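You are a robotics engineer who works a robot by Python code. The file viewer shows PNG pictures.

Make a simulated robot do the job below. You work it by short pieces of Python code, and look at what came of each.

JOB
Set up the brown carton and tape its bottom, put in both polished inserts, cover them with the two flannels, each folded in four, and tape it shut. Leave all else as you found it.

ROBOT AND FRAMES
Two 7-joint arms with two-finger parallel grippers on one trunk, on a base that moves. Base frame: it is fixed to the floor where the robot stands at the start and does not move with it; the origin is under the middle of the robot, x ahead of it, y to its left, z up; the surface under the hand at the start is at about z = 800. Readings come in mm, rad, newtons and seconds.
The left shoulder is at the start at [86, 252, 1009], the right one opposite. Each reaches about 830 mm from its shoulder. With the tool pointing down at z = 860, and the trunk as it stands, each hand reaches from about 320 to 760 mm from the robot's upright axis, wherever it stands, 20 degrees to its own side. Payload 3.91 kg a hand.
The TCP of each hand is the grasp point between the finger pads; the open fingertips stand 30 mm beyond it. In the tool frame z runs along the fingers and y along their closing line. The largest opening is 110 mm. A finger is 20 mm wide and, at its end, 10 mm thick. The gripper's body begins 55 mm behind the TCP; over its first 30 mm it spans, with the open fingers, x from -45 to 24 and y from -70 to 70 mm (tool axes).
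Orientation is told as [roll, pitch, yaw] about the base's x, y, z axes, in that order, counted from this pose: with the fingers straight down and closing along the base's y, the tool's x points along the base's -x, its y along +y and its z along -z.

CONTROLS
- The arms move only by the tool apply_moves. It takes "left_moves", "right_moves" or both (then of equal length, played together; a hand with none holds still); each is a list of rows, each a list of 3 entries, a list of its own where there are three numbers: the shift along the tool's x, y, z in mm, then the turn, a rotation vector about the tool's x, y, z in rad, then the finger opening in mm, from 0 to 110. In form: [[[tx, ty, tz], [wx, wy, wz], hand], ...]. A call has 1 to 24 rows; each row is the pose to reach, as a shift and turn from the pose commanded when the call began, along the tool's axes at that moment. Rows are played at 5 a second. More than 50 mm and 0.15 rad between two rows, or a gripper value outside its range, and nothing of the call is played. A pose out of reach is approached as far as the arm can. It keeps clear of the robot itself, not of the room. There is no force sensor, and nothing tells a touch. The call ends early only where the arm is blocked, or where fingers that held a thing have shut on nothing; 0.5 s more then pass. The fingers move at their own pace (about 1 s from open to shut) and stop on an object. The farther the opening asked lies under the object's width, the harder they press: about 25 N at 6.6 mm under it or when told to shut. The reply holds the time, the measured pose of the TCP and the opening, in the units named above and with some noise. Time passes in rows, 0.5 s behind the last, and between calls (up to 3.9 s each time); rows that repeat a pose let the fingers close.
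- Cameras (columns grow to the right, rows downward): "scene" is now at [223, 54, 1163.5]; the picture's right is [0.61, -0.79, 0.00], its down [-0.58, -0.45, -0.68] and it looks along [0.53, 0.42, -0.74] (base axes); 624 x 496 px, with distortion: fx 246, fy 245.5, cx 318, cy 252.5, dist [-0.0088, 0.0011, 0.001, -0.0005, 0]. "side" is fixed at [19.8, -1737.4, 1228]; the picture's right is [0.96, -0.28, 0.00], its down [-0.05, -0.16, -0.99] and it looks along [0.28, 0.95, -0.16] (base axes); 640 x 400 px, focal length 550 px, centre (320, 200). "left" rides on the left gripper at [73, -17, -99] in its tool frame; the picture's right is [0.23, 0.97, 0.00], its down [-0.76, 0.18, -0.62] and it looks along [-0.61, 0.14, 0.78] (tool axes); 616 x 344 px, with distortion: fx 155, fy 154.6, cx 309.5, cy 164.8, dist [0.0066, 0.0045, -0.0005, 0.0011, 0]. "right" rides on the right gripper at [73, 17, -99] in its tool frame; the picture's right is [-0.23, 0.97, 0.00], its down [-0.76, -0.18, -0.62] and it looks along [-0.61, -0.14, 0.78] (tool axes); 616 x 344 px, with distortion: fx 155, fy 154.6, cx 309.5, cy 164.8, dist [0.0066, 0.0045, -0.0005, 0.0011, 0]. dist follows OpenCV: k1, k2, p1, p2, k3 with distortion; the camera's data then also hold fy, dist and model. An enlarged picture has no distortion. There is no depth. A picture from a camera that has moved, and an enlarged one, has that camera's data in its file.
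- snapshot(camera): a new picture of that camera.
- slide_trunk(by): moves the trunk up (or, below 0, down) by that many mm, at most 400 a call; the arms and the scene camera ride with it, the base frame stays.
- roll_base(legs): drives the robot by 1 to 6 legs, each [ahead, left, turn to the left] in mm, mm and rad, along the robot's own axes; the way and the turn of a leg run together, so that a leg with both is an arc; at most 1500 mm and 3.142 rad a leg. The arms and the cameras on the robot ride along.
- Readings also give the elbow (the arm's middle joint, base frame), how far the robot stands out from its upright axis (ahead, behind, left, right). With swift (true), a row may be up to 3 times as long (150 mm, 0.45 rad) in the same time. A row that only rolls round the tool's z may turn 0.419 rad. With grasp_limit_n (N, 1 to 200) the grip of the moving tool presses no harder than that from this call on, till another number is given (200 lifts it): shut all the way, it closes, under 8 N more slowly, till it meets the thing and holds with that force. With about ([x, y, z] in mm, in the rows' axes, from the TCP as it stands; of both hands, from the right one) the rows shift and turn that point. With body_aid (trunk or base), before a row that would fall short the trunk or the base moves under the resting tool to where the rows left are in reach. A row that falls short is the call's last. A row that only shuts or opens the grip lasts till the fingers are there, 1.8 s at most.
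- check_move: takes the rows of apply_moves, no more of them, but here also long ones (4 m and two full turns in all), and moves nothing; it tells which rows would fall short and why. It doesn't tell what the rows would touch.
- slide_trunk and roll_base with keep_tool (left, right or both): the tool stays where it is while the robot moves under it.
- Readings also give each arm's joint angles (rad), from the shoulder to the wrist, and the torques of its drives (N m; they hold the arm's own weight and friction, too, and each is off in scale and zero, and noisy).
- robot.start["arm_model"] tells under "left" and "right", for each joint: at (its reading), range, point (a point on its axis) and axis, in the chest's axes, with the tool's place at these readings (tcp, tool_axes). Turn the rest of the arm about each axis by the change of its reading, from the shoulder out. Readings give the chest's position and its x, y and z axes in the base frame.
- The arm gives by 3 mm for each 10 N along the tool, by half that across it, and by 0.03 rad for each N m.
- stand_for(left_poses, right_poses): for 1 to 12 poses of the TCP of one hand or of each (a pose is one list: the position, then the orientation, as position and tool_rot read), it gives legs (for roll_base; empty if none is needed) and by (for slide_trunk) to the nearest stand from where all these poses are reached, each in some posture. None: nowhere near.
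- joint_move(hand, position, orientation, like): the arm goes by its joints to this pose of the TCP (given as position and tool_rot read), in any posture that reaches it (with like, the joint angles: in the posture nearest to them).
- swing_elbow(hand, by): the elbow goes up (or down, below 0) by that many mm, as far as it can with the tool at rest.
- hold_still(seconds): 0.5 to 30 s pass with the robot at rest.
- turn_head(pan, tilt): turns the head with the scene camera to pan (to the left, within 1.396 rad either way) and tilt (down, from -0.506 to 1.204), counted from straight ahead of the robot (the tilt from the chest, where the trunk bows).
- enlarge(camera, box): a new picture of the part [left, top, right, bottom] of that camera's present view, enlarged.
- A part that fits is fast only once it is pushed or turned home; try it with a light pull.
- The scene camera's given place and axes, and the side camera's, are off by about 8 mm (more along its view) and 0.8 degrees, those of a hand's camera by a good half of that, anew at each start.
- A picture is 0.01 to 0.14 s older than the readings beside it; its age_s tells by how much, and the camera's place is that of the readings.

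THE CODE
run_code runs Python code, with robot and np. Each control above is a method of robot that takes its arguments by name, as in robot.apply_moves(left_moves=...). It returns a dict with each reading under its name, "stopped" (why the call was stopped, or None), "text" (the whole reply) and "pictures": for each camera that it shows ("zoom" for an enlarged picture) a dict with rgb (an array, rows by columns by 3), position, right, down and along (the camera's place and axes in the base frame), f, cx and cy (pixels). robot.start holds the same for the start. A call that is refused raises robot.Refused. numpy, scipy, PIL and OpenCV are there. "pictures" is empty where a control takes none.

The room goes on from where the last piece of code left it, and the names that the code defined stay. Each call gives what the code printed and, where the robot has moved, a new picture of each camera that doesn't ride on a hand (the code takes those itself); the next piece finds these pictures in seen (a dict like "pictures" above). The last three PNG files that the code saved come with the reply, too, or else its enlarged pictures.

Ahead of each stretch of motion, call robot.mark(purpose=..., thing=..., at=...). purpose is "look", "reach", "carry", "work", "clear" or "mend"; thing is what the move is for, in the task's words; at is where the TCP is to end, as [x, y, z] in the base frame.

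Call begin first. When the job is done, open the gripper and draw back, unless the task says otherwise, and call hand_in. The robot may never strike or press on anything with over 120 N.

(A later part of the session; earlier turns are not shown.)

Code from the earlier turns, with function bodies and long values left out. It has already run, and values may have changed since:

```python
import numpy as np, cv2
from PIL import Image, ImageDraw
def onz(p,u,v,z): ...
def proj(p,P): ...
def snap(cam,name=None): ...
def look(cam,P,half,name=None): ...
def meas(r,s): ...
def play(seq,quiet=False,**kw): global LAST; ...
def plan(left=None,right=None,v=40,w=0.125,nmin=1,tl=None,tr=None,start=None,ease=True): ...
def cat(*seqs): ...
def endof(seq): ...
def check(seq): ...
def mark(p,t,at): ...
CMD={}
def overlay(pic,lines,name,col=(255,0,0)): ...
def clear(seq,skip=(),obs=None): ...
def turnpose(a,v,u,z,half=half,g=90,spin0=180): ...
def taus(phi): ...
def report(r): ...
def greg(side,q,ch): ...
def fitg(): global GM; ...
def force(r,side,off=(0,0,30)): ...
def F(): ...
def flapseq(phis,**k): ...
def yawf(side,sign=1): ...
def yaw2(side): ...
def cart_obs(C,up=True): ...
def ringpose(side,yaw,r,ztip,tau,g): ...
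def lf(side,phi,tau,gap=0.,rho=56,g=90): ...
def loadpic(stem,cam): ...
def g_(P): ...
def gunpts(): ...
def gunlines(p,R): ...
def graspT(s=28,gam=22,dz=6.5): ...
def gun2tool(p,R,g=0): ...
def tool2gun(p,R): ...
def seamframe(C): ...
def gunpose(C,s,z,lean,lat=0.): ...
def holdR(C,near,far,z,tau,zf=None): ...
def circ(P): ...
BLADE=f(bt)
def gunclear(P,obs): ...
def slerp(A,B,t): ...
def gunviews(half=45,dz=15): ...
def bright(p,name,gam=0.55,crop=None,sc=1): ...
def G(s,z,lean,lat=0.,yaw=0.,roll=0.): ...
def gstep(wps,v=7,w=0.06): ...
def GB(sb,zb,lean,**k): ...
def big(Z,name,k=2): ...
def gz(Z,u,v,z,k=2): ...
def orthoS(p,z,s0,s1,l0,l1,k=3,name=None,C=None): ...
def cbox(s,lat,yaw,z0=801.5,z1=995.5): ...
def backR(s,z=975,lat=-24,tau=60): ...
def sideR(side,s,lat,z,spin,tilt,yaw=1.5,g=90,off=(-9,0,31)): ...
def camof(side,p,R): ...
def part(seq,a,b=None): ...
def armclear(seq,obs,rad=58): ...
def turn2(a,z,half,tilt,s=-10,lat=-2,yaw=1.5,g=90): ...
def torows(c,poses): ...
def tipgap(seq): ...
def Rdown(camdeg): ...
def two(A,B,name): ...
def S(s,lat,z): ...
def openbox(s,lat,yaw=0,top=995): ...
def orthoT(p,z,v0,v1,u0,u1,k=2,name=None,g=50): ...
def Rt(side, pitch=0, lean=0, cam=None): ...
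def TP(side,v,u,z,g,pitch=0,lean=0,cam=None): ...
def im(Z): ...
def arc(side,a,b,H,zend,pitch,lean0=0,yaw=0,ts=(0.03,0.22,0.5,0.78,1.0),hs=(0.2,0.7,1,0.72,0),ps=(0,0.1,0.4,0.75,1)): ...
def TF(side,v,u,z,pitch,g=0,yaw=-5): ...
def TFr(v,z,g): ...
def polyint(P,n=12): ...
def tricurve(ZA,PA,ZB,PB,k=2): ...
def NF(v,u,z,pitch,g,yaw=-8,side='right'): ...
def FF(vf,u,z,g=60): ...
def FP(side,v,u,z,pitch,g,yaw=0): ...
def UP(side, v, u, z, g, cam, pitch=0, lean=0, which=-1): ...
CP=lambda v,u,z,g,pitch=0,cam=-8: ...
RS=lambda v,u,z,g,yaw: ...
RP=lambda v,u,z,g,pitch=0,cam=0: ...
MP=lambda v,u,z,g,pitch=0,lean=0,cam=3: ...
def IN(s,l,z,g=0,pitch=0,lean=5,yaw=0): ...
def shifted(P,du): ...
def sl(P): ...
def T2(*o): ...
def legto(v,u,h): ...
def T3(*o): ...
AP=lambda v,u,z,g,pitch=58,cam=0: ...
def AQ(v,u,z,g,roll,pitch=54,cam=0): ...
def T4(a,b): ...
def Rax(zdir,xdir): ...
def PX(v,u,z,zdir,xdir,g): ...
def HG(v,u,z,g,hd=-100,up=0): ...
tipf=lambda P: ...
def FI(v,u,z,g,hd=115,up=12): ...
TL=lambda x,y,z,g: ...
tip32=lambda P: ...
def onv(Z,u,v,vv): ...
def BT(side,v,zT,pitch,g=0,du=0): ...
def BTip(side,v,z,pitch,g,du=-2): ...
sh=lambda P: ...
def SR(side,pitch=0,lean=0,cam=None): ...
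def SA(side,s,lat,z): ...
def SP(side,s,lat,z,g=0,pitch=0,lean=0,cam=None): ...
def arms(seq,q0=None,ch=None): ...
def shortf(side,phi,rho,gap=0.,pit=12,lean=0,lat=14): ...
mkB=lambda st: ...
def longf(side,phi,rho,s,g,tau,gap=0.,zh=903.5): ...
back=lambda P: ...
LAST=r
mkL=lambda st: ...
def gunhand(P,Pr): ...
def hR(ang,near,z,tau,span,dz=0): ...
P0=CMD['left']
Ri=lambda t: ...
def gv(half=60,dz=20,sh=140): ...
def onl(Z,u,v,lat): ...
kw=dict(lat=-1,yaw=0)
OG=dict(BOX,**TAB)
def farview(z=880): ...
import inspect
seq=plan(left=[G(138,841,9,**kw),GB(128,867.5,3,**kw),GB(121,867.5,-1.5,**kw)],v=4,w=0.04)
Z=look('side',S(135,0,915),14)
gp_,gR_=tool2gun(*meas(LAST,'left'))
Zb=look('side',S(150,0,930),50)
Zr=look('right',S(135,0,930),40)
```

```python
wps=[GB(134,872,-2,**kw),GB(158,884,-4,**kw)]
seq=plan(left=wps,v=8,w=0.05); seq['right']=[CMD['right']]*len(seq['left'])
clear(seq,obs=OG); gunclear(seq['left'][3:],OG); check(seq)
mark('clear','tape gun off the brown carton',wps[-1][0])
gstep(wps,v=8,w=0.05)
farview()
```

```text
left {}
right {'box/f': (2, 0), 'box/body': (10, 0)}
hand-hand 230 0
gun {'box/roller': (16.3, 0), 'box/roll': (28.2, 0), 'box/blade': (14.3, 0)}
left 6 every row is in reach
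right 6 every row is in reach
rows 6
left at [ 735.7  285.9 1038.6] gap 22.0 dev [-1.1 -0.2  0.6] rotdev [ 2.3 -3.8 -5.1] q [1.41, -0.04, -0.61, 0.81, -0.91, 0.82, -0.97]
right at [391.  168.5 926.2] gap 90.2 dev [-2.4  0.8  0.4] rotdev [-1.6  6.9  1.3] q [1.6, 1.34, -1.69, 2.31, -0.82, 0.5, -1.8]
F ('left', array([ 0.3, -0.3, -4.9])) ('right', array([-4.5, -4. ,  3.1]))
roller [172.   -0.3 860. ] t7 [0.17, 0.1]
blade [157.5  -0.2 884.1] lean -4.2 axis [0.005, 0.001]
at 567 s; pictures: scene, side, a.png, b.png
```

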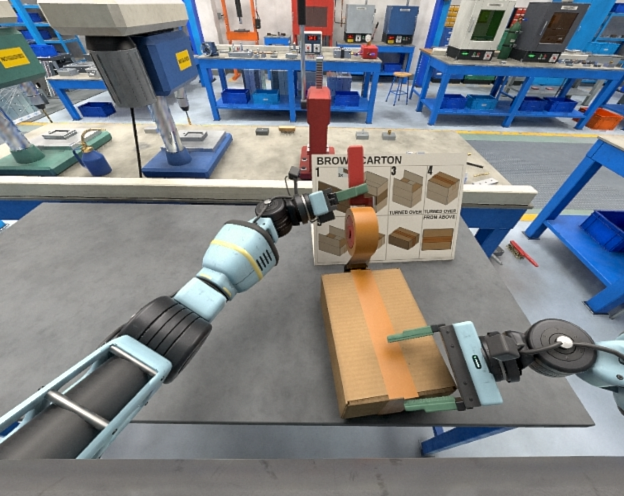

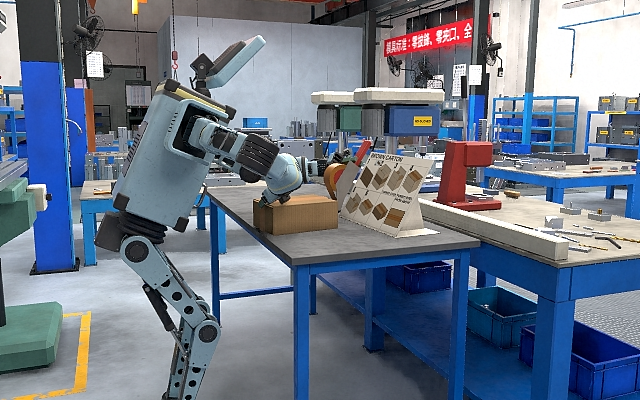

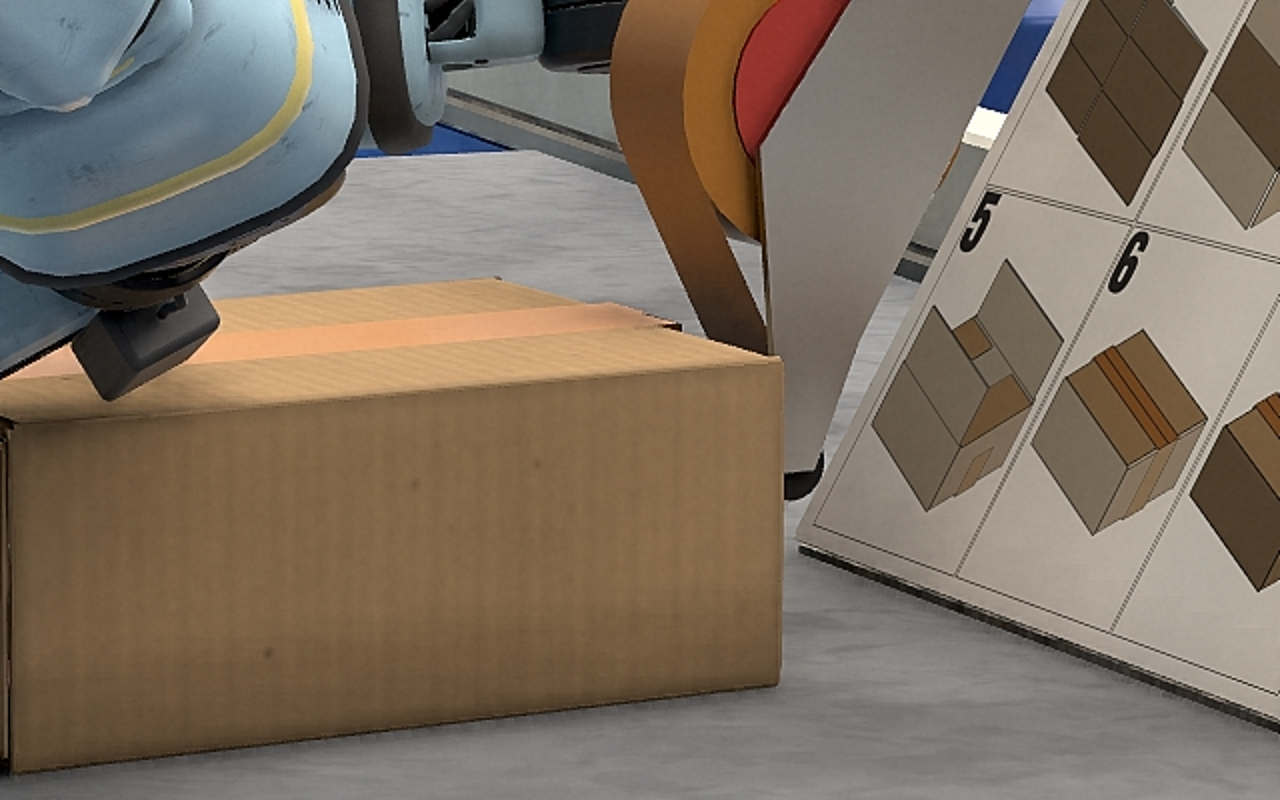

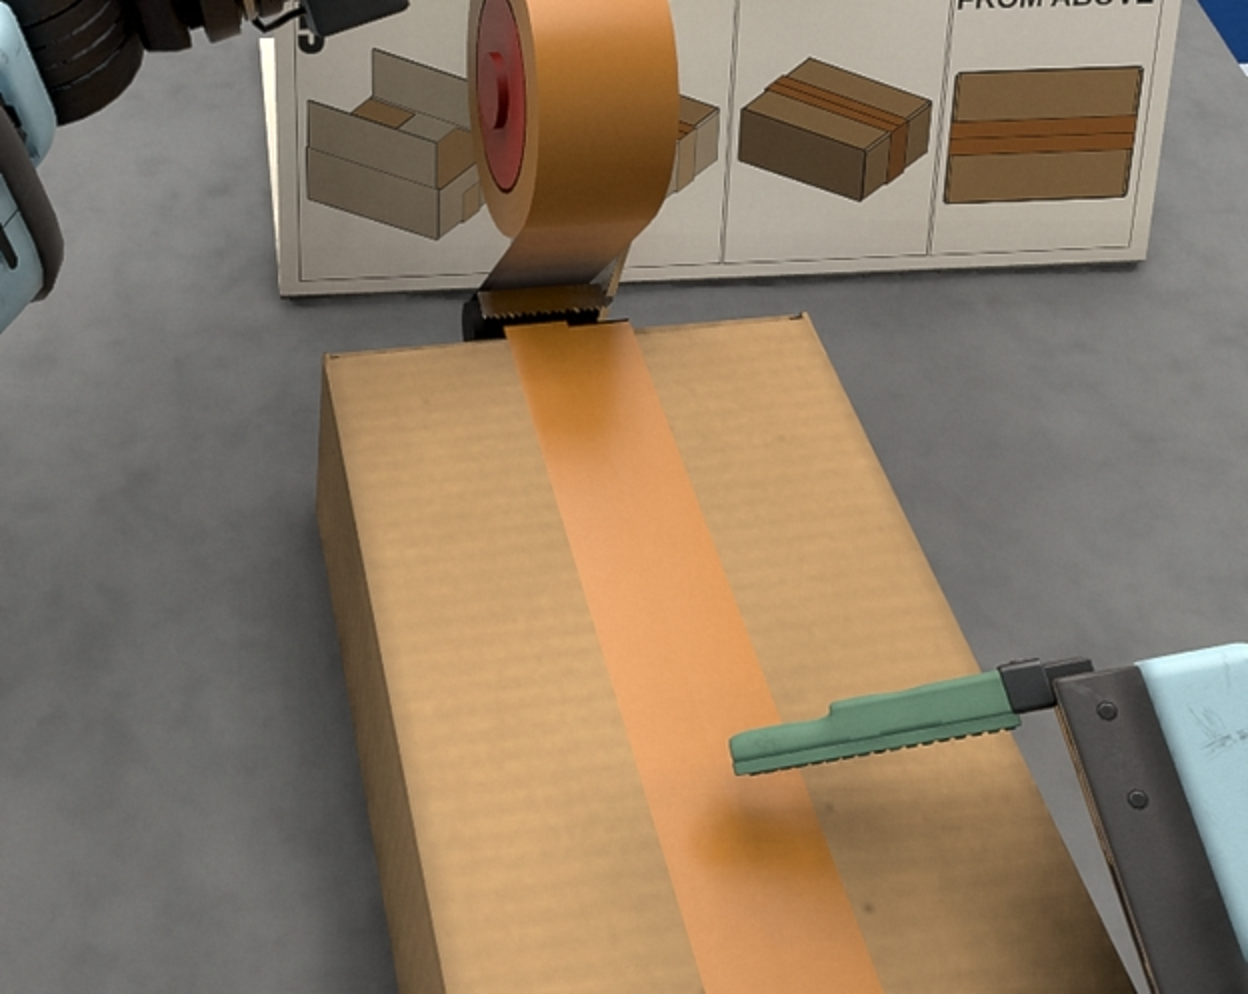

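```python
Z=look('scene',S(150,0,890),45); 
im=Z['rgb'].astype(float)/255; Image.fromarray((np.clip(im**0.55,0,1)*255).astype(np.uint8)).resize((1248,992),Image.BICUBIC).save('a.png')
Z=look('side',S(150,0,880),14); im=Z['rgb']; h,w=im.shape[:2]; Image.fromarray(im[h//4:3*h//4,w//4:3*w//4]).resize((1280,800),Image.BICUBIC).save('b.png')
Zr=look('right',S(140,0,900),20); big(Zr,'c.png')
```

```text
at 567 s; pictures: a.png, b.png, c.png
```

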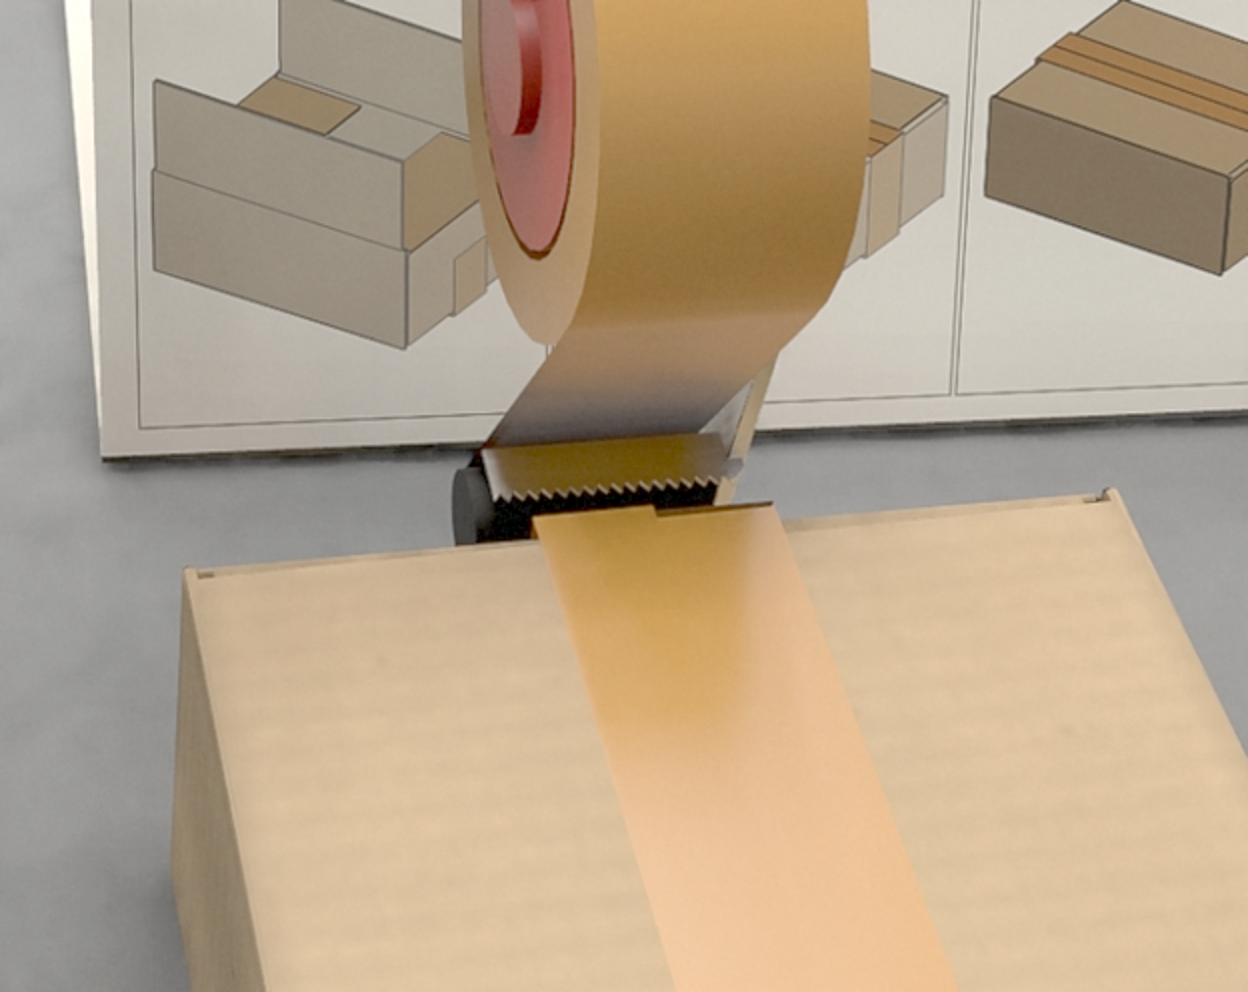

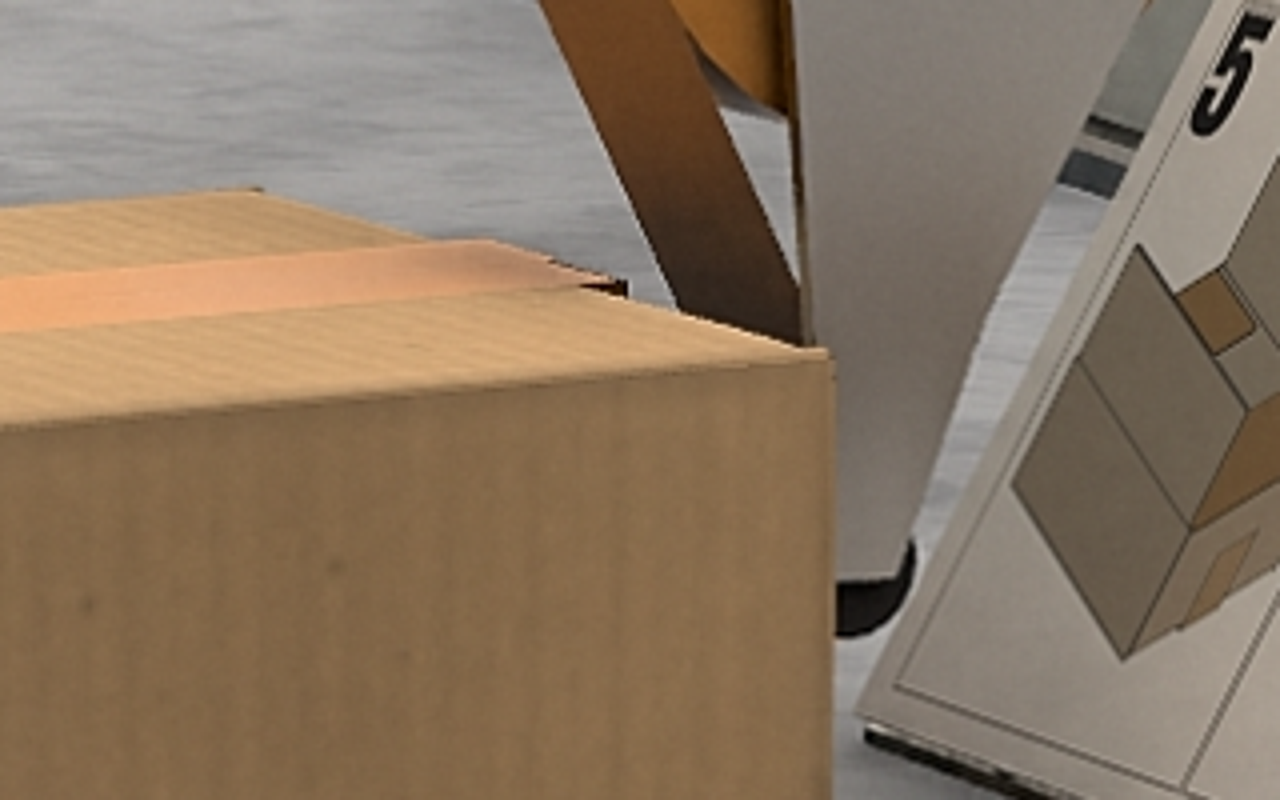

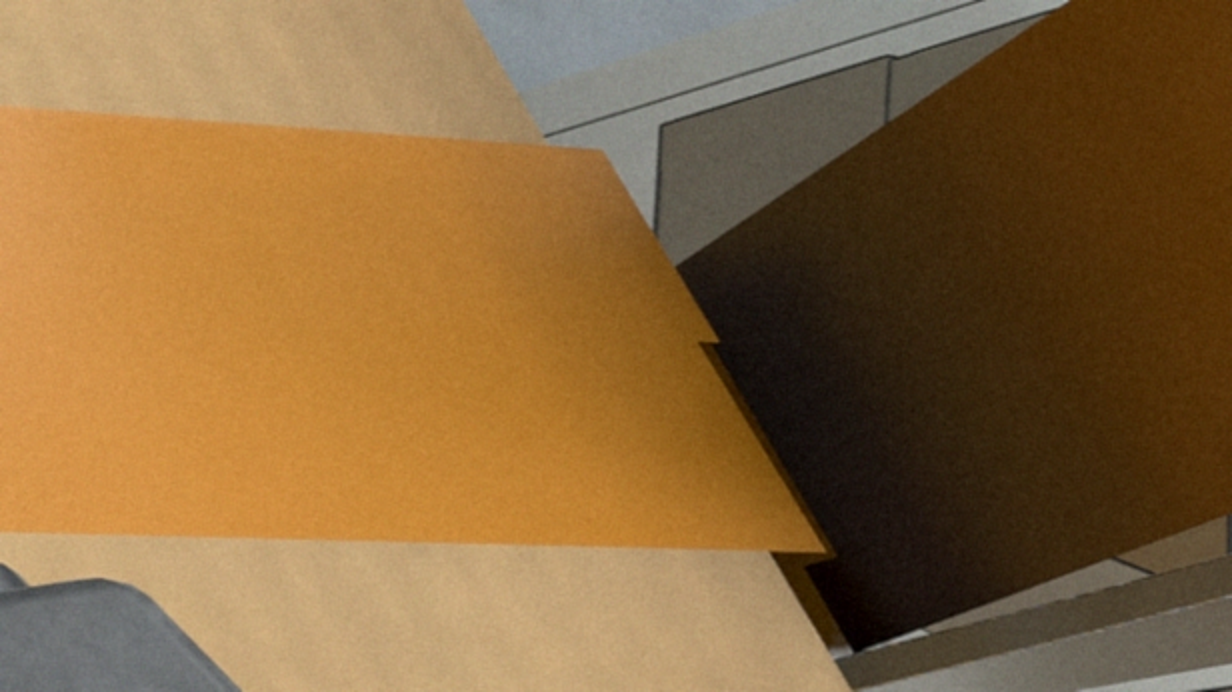

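```python
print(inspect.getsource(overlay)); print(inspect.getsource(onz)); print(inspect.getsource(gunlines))
P0=onz(Zr,835/2,555/2,906) if True else None
print(sl(P0), sl(onz(Zr,770/2,552/2,906)), sl(np.array(Zr['position'])))
```

```text
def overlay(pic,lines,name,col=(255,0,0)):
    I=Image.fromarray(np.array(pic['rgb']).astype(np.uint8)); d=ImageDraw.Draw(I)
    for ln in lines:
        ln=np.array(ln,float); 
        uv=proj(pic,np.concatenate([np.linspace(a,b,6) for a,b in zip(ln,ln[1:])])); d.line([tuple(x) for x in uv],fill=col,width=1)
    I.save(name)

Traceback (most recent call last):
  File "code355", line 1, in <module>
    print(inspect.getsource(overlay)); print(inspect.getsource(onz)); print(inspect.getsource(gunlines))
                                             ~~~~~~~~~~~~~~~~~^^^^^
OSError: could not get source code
at 567 s; pictures: none, as the robot has not moved
```

```python
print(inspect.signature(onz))
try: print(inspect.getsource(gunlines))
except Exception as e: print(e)
P0=onz(Zr,(835/2,555/2),906) if len(inspect.signature(onz).parameters)==3 else onz(Zr,835/2,555/2,906)
q0=sl(P0); print(q0, sl(np.array(Zr['position'])))
def pr(P): return np.round(proj(Zr,np.array([P]))[0]*2,0)
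for name,(ds,dz) in dict(vertical=(0,-20),towall=(-6,-20),toroller=(8,-20)).items():
    print(name,pr(P0),pr(S(q0[0]+ds,q0[1],906+dz)))
im=Zr['rgb'].astype(float)/255; a=(np.clip(im**0.5,0,1)*255).astype(np.uint8)
Image.fromarray(a[230:346,340:480]).resize((1120,928),Image.BICUBIC).save('a.png')
```

```text
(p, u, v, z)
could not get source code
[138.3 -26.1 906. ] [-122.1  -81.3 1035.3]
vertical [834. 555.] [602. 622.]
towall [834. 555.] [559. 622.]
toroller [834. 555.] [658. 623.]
at 567 s; pictures: a.png
```

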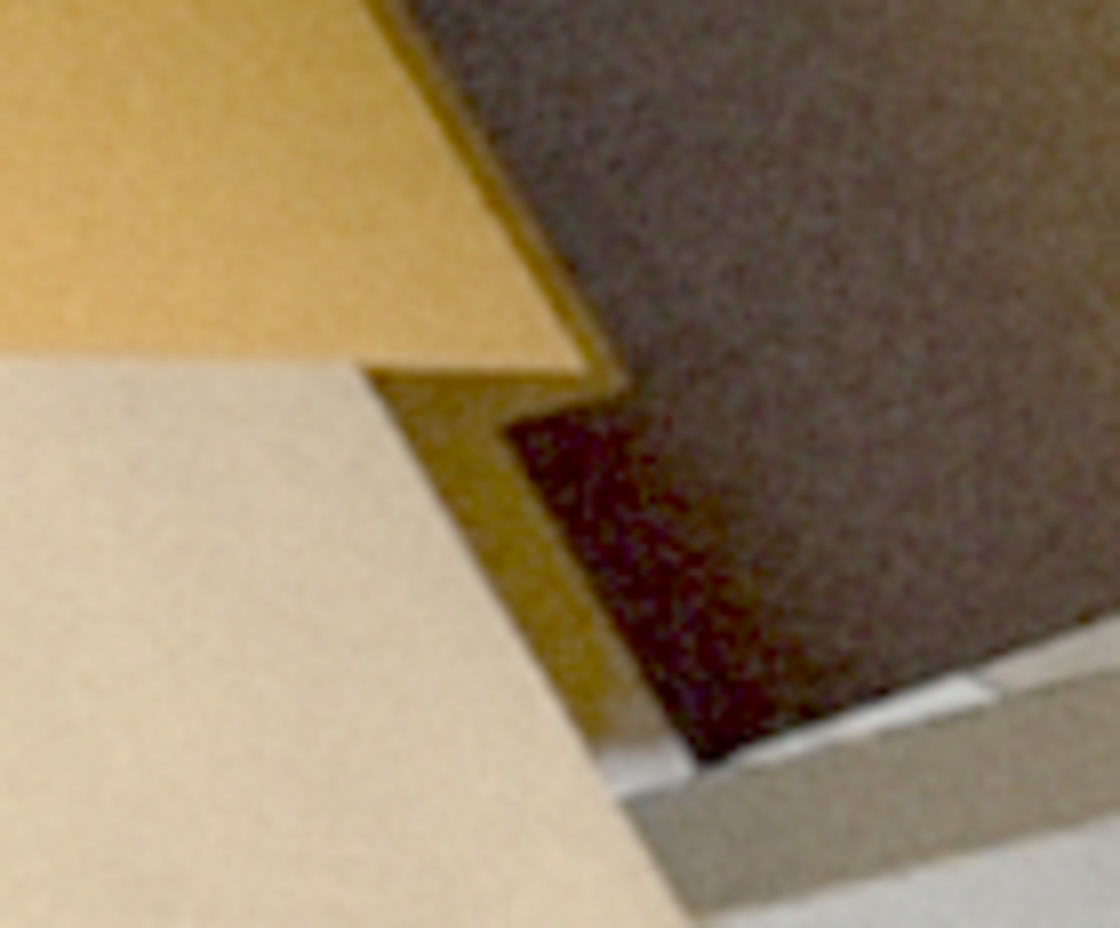

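```python
mark('mend','cut the tape with the tape gun blade',GB(120.5,878,-1,**kw)[0])
seq=cat(plan(left=[GB(134,878.5,-1,**kw)],v=9,w=0.05))
seq['right']=[CMD['right']]*len(seq['left'])
s2=plan(left=[GB(120.5,878,-1,**kw)],v=3.5,w=0.05,start=endof(seq)); s2['right']=[CMD['right']]*len(s2['left'])
r=play(cat(seq,s2)); F()
Zc1,_=farview()
Z=look('side',S(140,0,910),14); im=Z['rgb']; h,w=im.shape[:2]; Image.fromarray(im[h//4:3*h//4,w//4:3*w//4]).resize((1280,800),Image.BICUBIC).save('c.png')
```

```text
rows 9
left at [ 709.6  280.8 1029.1] gap 23.0 dev [1.5 1.7 2.9] rotdev [  3.5 -21.6  -0.1] q [1.31, 0.02, -0.66, 1.01, -0.94, 0.72, -0.87]
right at [391.2 168.6 926.1] gap 90.2 dev [-2.2  0.9  0.3] rotdev [-0.8  8.8  2.1] q [1.6, 1.34, -1.69, 2.31, -0.82, 0.5, -1.8]
F ('left', array([ 5.3,  1.2, -0.9])) ('right', array([-4.6, -3.6,  3.3]))
blade [125.6   0.  878.4] lean -2.3 axis [0.0, -0.002]
at 569 s; pictures: scene, side, a.png, b.png, c.png
```

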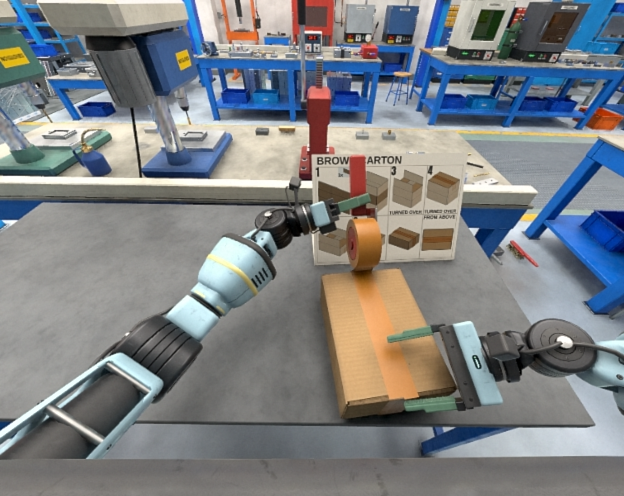

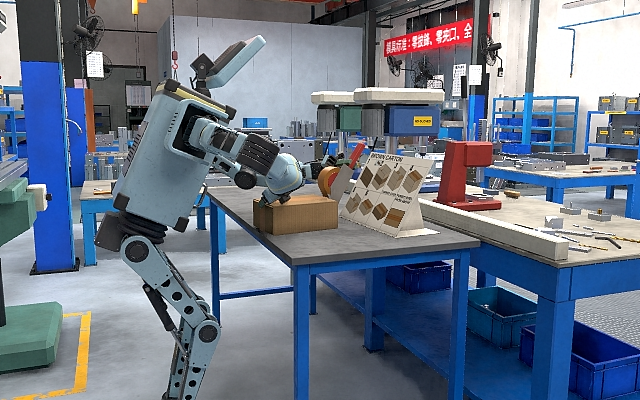

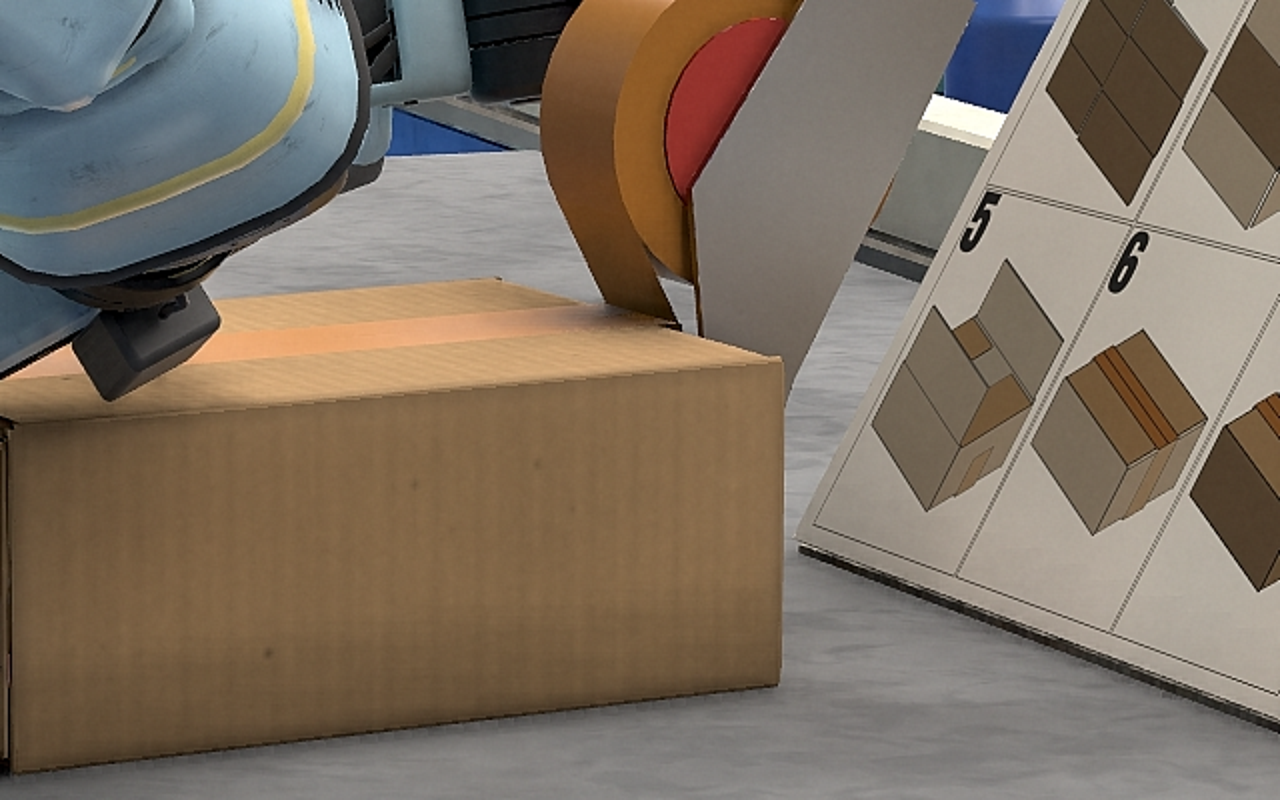

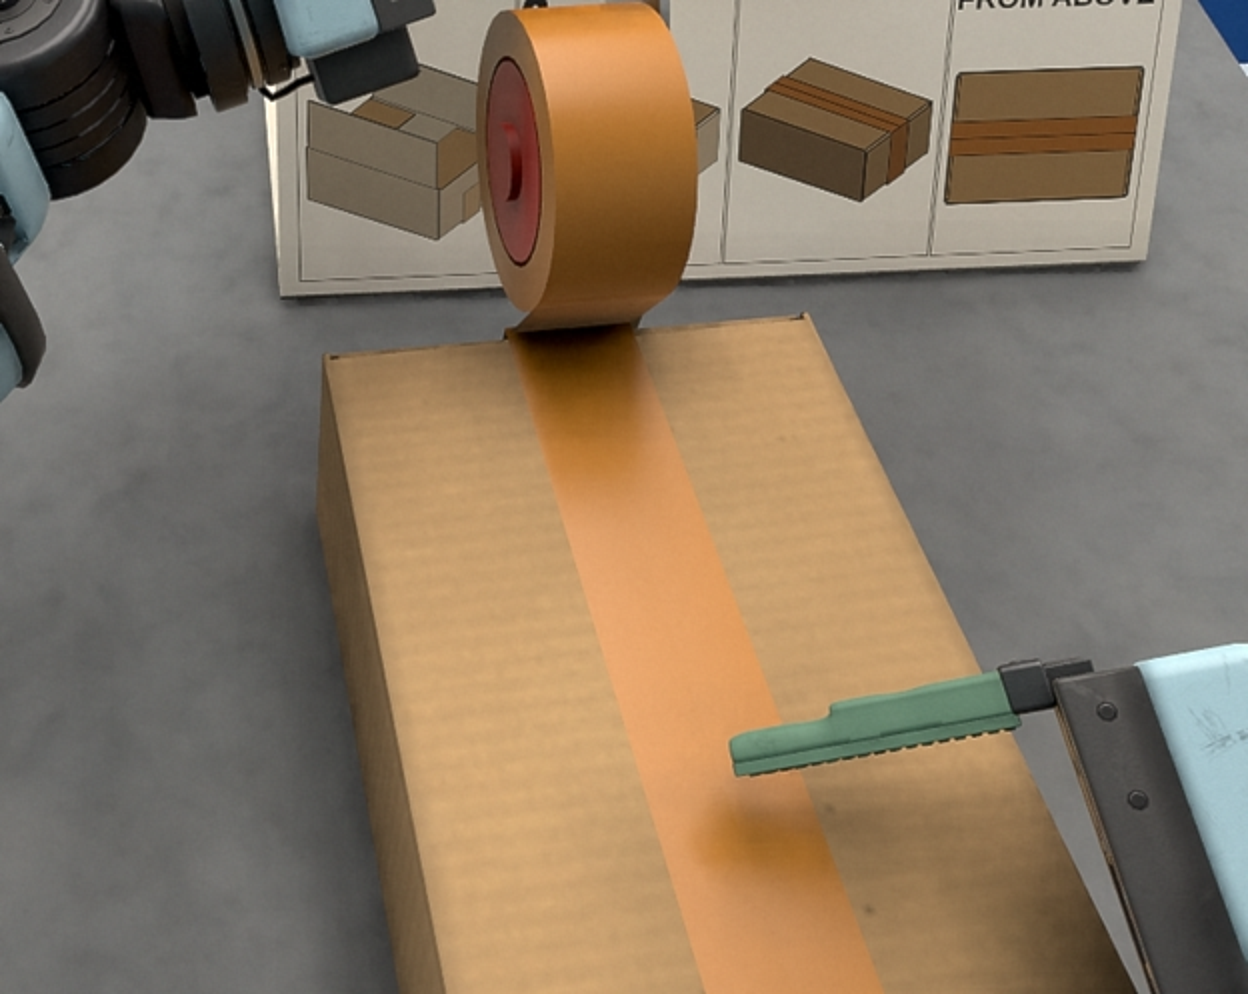

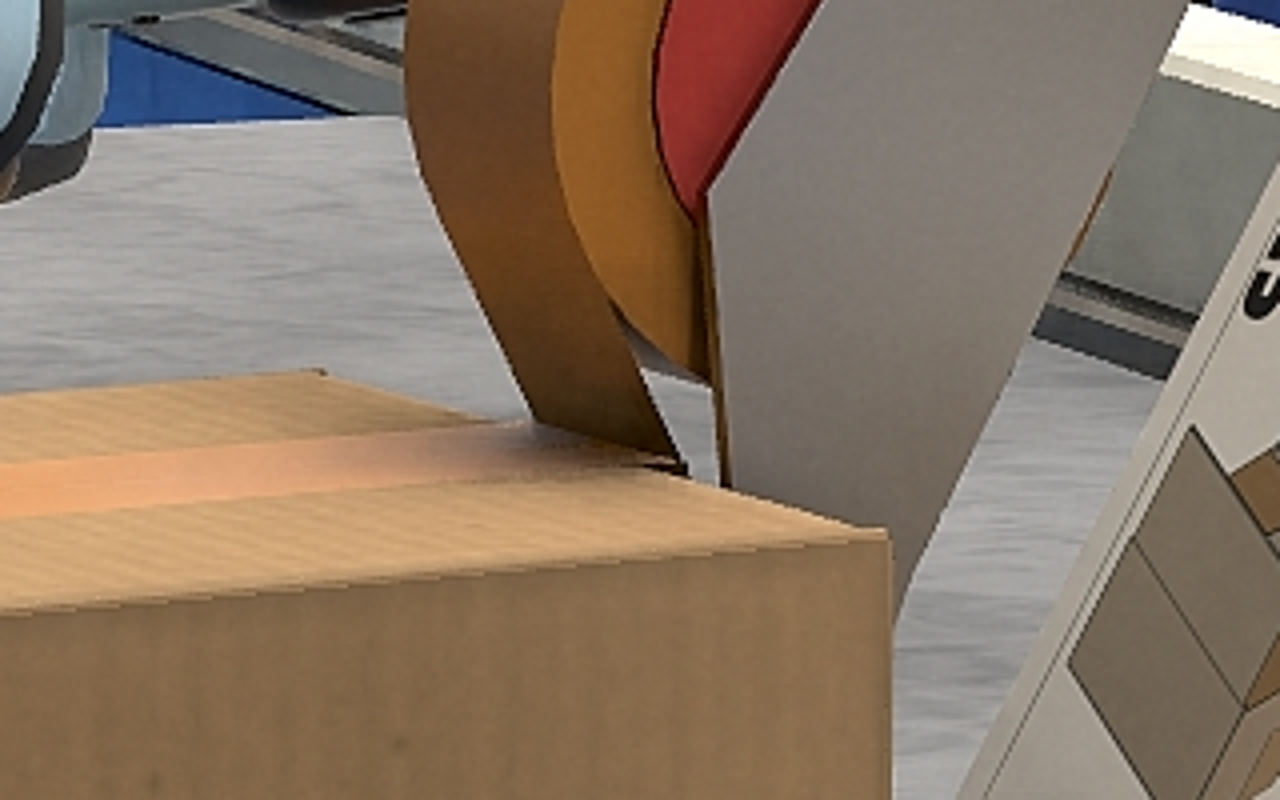

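```python
mark('mend','cut the tape with the tape gun blade',GB(119,882,-0.7,**kw)[0])
gstep([GB(121,882,-0.7,**kw),GB(119,882,-0.7,**kw)],v=3,w=0.05)
Zc2,_=farview()
Z=look('side',S(140,0,910),14); im=Z['rgb']; h,w=im.shape[:2]; Image.fromarray(im[h//4:3*h//4,w//4:3*w//4]).resize((1280,800),Image.BICUBIC).save('c.png')
```

```text
rows 3
left at [ 708.1  280.5 1031.1] gap 23.2 dev [0.7 1.6 1.5] rotdev [  2.6 -20.8   0.2] q [1.31, 0.03, -0.66, 1.03, -0.95, 0.7, -0.85]
right at [391.2 168.6 926.1] gap 90.5 dev [-2.2  0.9  0.3] rotdev [-0.8  8.8  2.1] q [1.6, 1.34, -1.69, 2.31, -0.82, 0.5, -1.8]
F ('left', array([ 4.2,  1.1, -2.4])) ('right', array([-5. , -4.4,  3.3]))
roller [136.7  -0.1 856.4] t7 [0.9, 0.71]
blade [123.2  -0.  881.1] lean -1.9 axis [-0.0, -0.002]
at 570 s; pictures: scene, side, a.png, b.png, c.png
```

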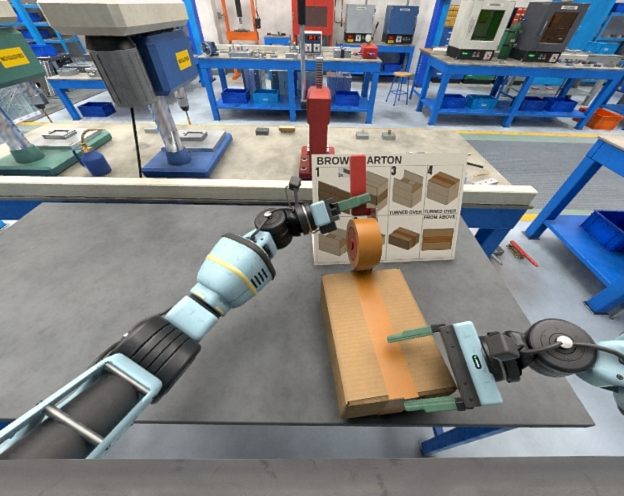

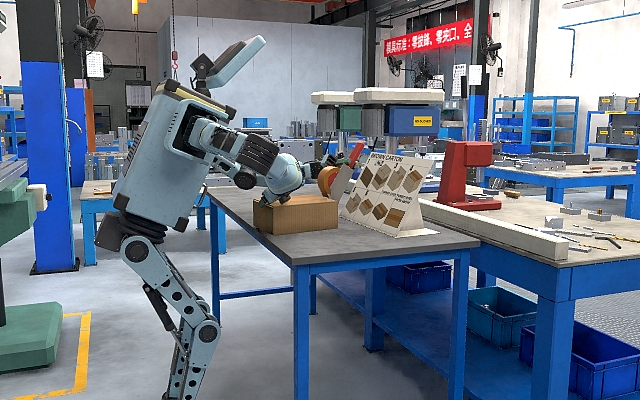

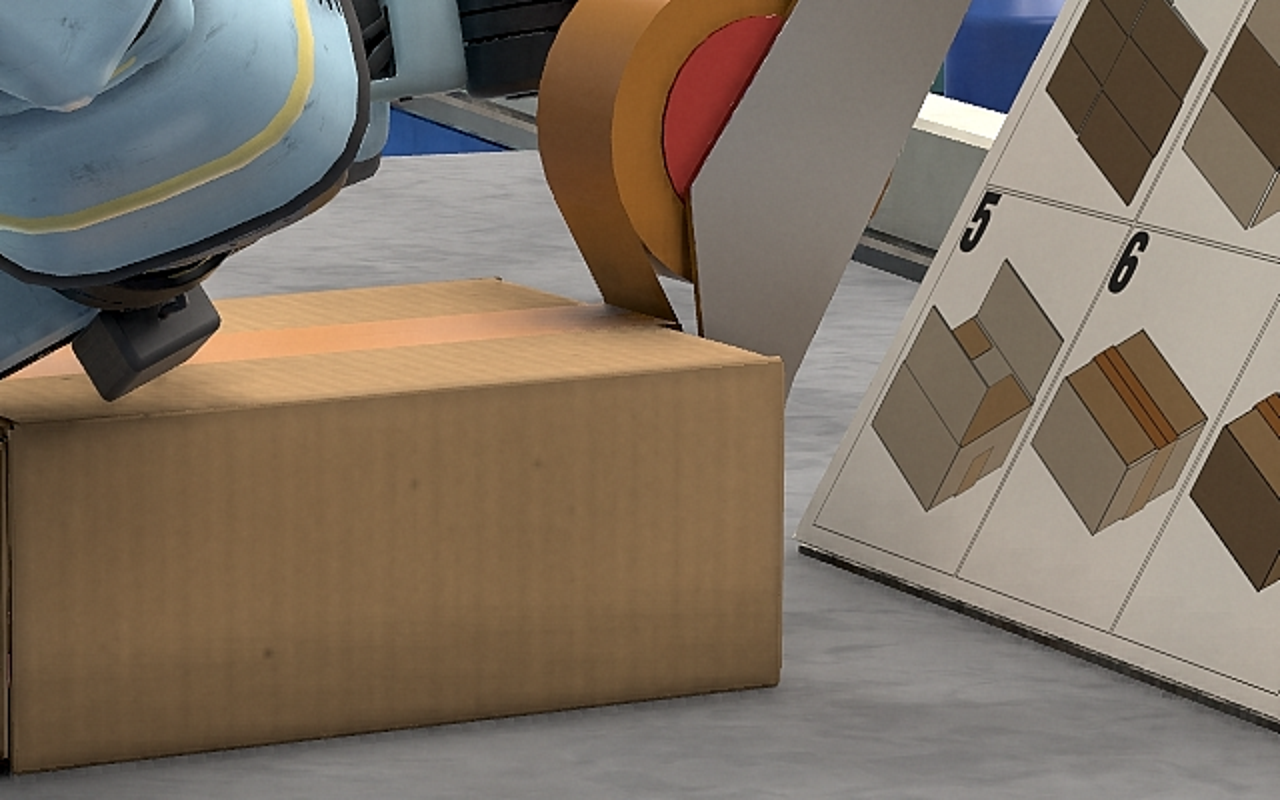

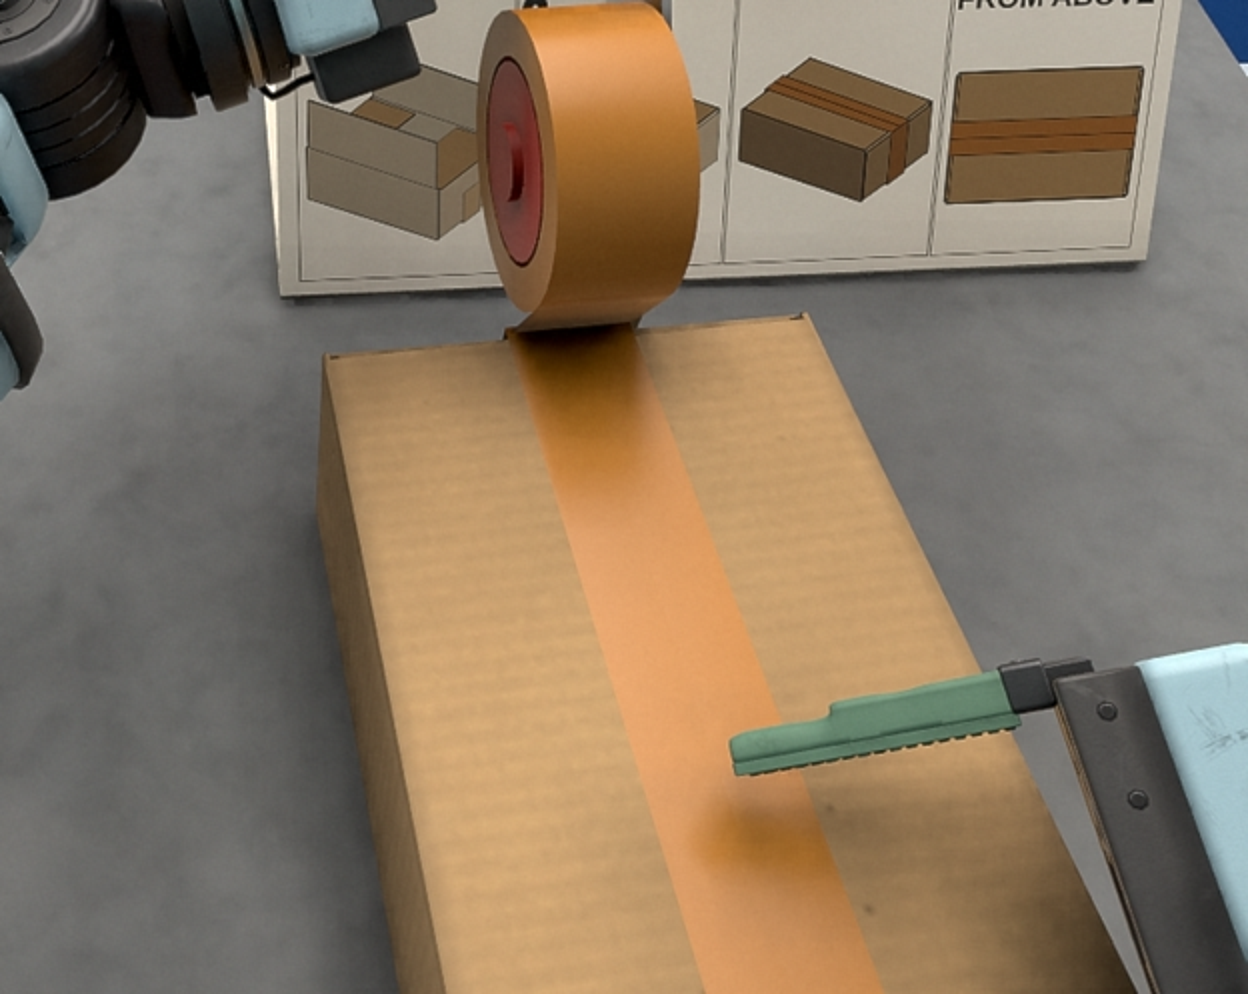

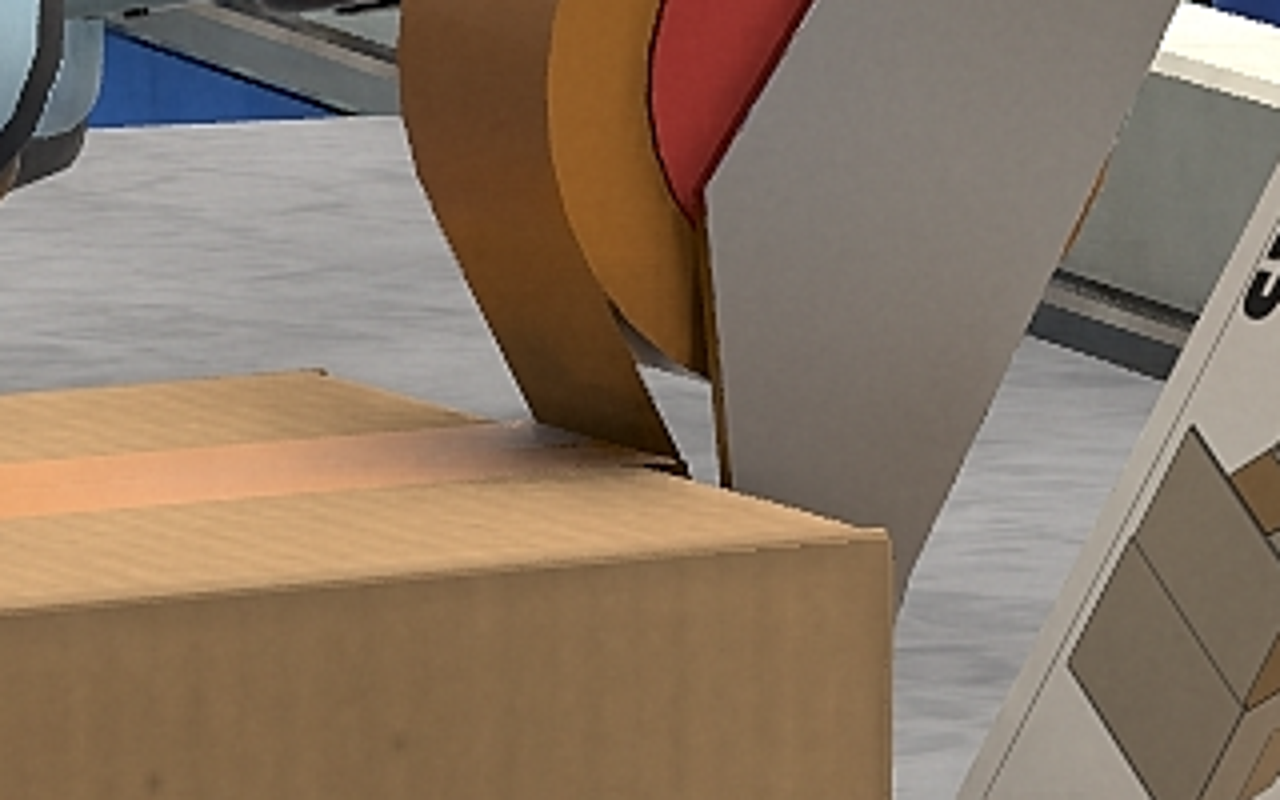

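```python
Z=look('scene',S(-128,0,855),70)
im=Z['rgb'].astype(float)/255; Z2=dict(Z); Z2['rgb']=(np.clip(im**0.6,0,1)*255).astype(np.uint8)
overlay(Z2,[[S(-128.5,35,z),S(-128.5,45,z)] for z in range(802,910,10)],'a.png'); Image.open('a.png').resize((1248,992),Image.BICUBIC).save('a.png')
Zr=snap('right'); Image.fromarray(Zr['rgb']).resize((1232,688),Image.BICUBIC).save('b.png')
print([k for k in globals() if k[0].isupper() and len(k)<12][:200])
```

```text
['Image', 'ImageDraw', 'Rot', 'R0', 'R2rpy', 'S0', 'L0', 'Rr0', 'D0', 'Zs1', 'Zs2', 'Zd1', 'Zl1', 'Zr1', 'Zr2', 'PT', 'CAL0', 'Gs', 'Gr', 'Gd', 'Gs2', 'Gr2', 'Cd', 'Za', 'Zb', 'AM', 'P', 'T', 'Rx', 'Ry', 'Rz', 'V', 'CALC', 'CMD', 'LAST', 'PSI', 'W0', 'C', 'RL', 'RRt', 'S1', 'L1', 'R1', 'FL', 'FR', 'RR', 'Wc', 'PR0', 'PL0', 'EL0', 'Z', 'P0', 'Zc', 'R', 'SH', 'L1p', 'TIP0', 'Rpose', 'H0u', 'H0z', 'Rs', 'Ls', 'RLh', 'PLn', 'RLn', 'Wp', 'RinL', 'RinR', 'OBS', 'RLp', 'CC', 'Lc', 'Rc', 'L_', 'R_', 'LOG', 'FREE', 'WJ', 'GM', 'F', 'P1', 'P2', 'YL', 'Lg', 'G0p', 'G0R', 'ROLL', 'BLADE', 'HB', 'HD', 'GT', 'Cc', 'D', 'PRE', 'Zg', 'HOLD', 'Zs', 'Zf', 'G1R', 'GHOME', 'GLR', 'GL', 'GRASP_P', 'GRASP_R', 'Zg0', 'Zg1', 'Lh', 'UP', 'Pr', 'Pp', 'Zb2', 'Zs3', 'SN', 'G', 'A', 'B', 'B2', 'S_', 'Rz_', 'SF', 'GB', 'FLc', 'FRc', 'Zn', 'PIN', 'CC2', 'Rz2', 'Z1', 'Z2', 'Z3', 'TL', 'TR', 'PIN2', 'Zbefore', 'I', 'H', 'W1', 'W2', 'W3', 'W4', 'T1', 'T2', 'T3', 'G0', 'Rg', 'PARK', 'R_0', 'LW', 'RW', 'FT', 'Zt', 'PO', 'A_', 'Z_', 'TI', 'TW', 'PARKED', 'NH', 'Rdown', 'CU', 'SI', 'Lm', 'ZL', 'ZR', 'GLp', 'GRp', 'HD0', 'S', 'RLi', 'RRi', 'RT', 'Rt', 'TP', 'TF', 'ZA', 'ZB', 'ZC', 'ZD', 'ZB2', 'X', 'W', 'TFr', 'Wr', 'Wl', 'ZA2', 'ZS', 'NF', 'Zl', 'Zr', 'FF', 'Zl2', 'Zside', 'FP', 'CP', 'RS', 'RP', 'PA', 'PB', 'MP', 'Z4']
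at 570 s; pictures: a.png, b.png
```

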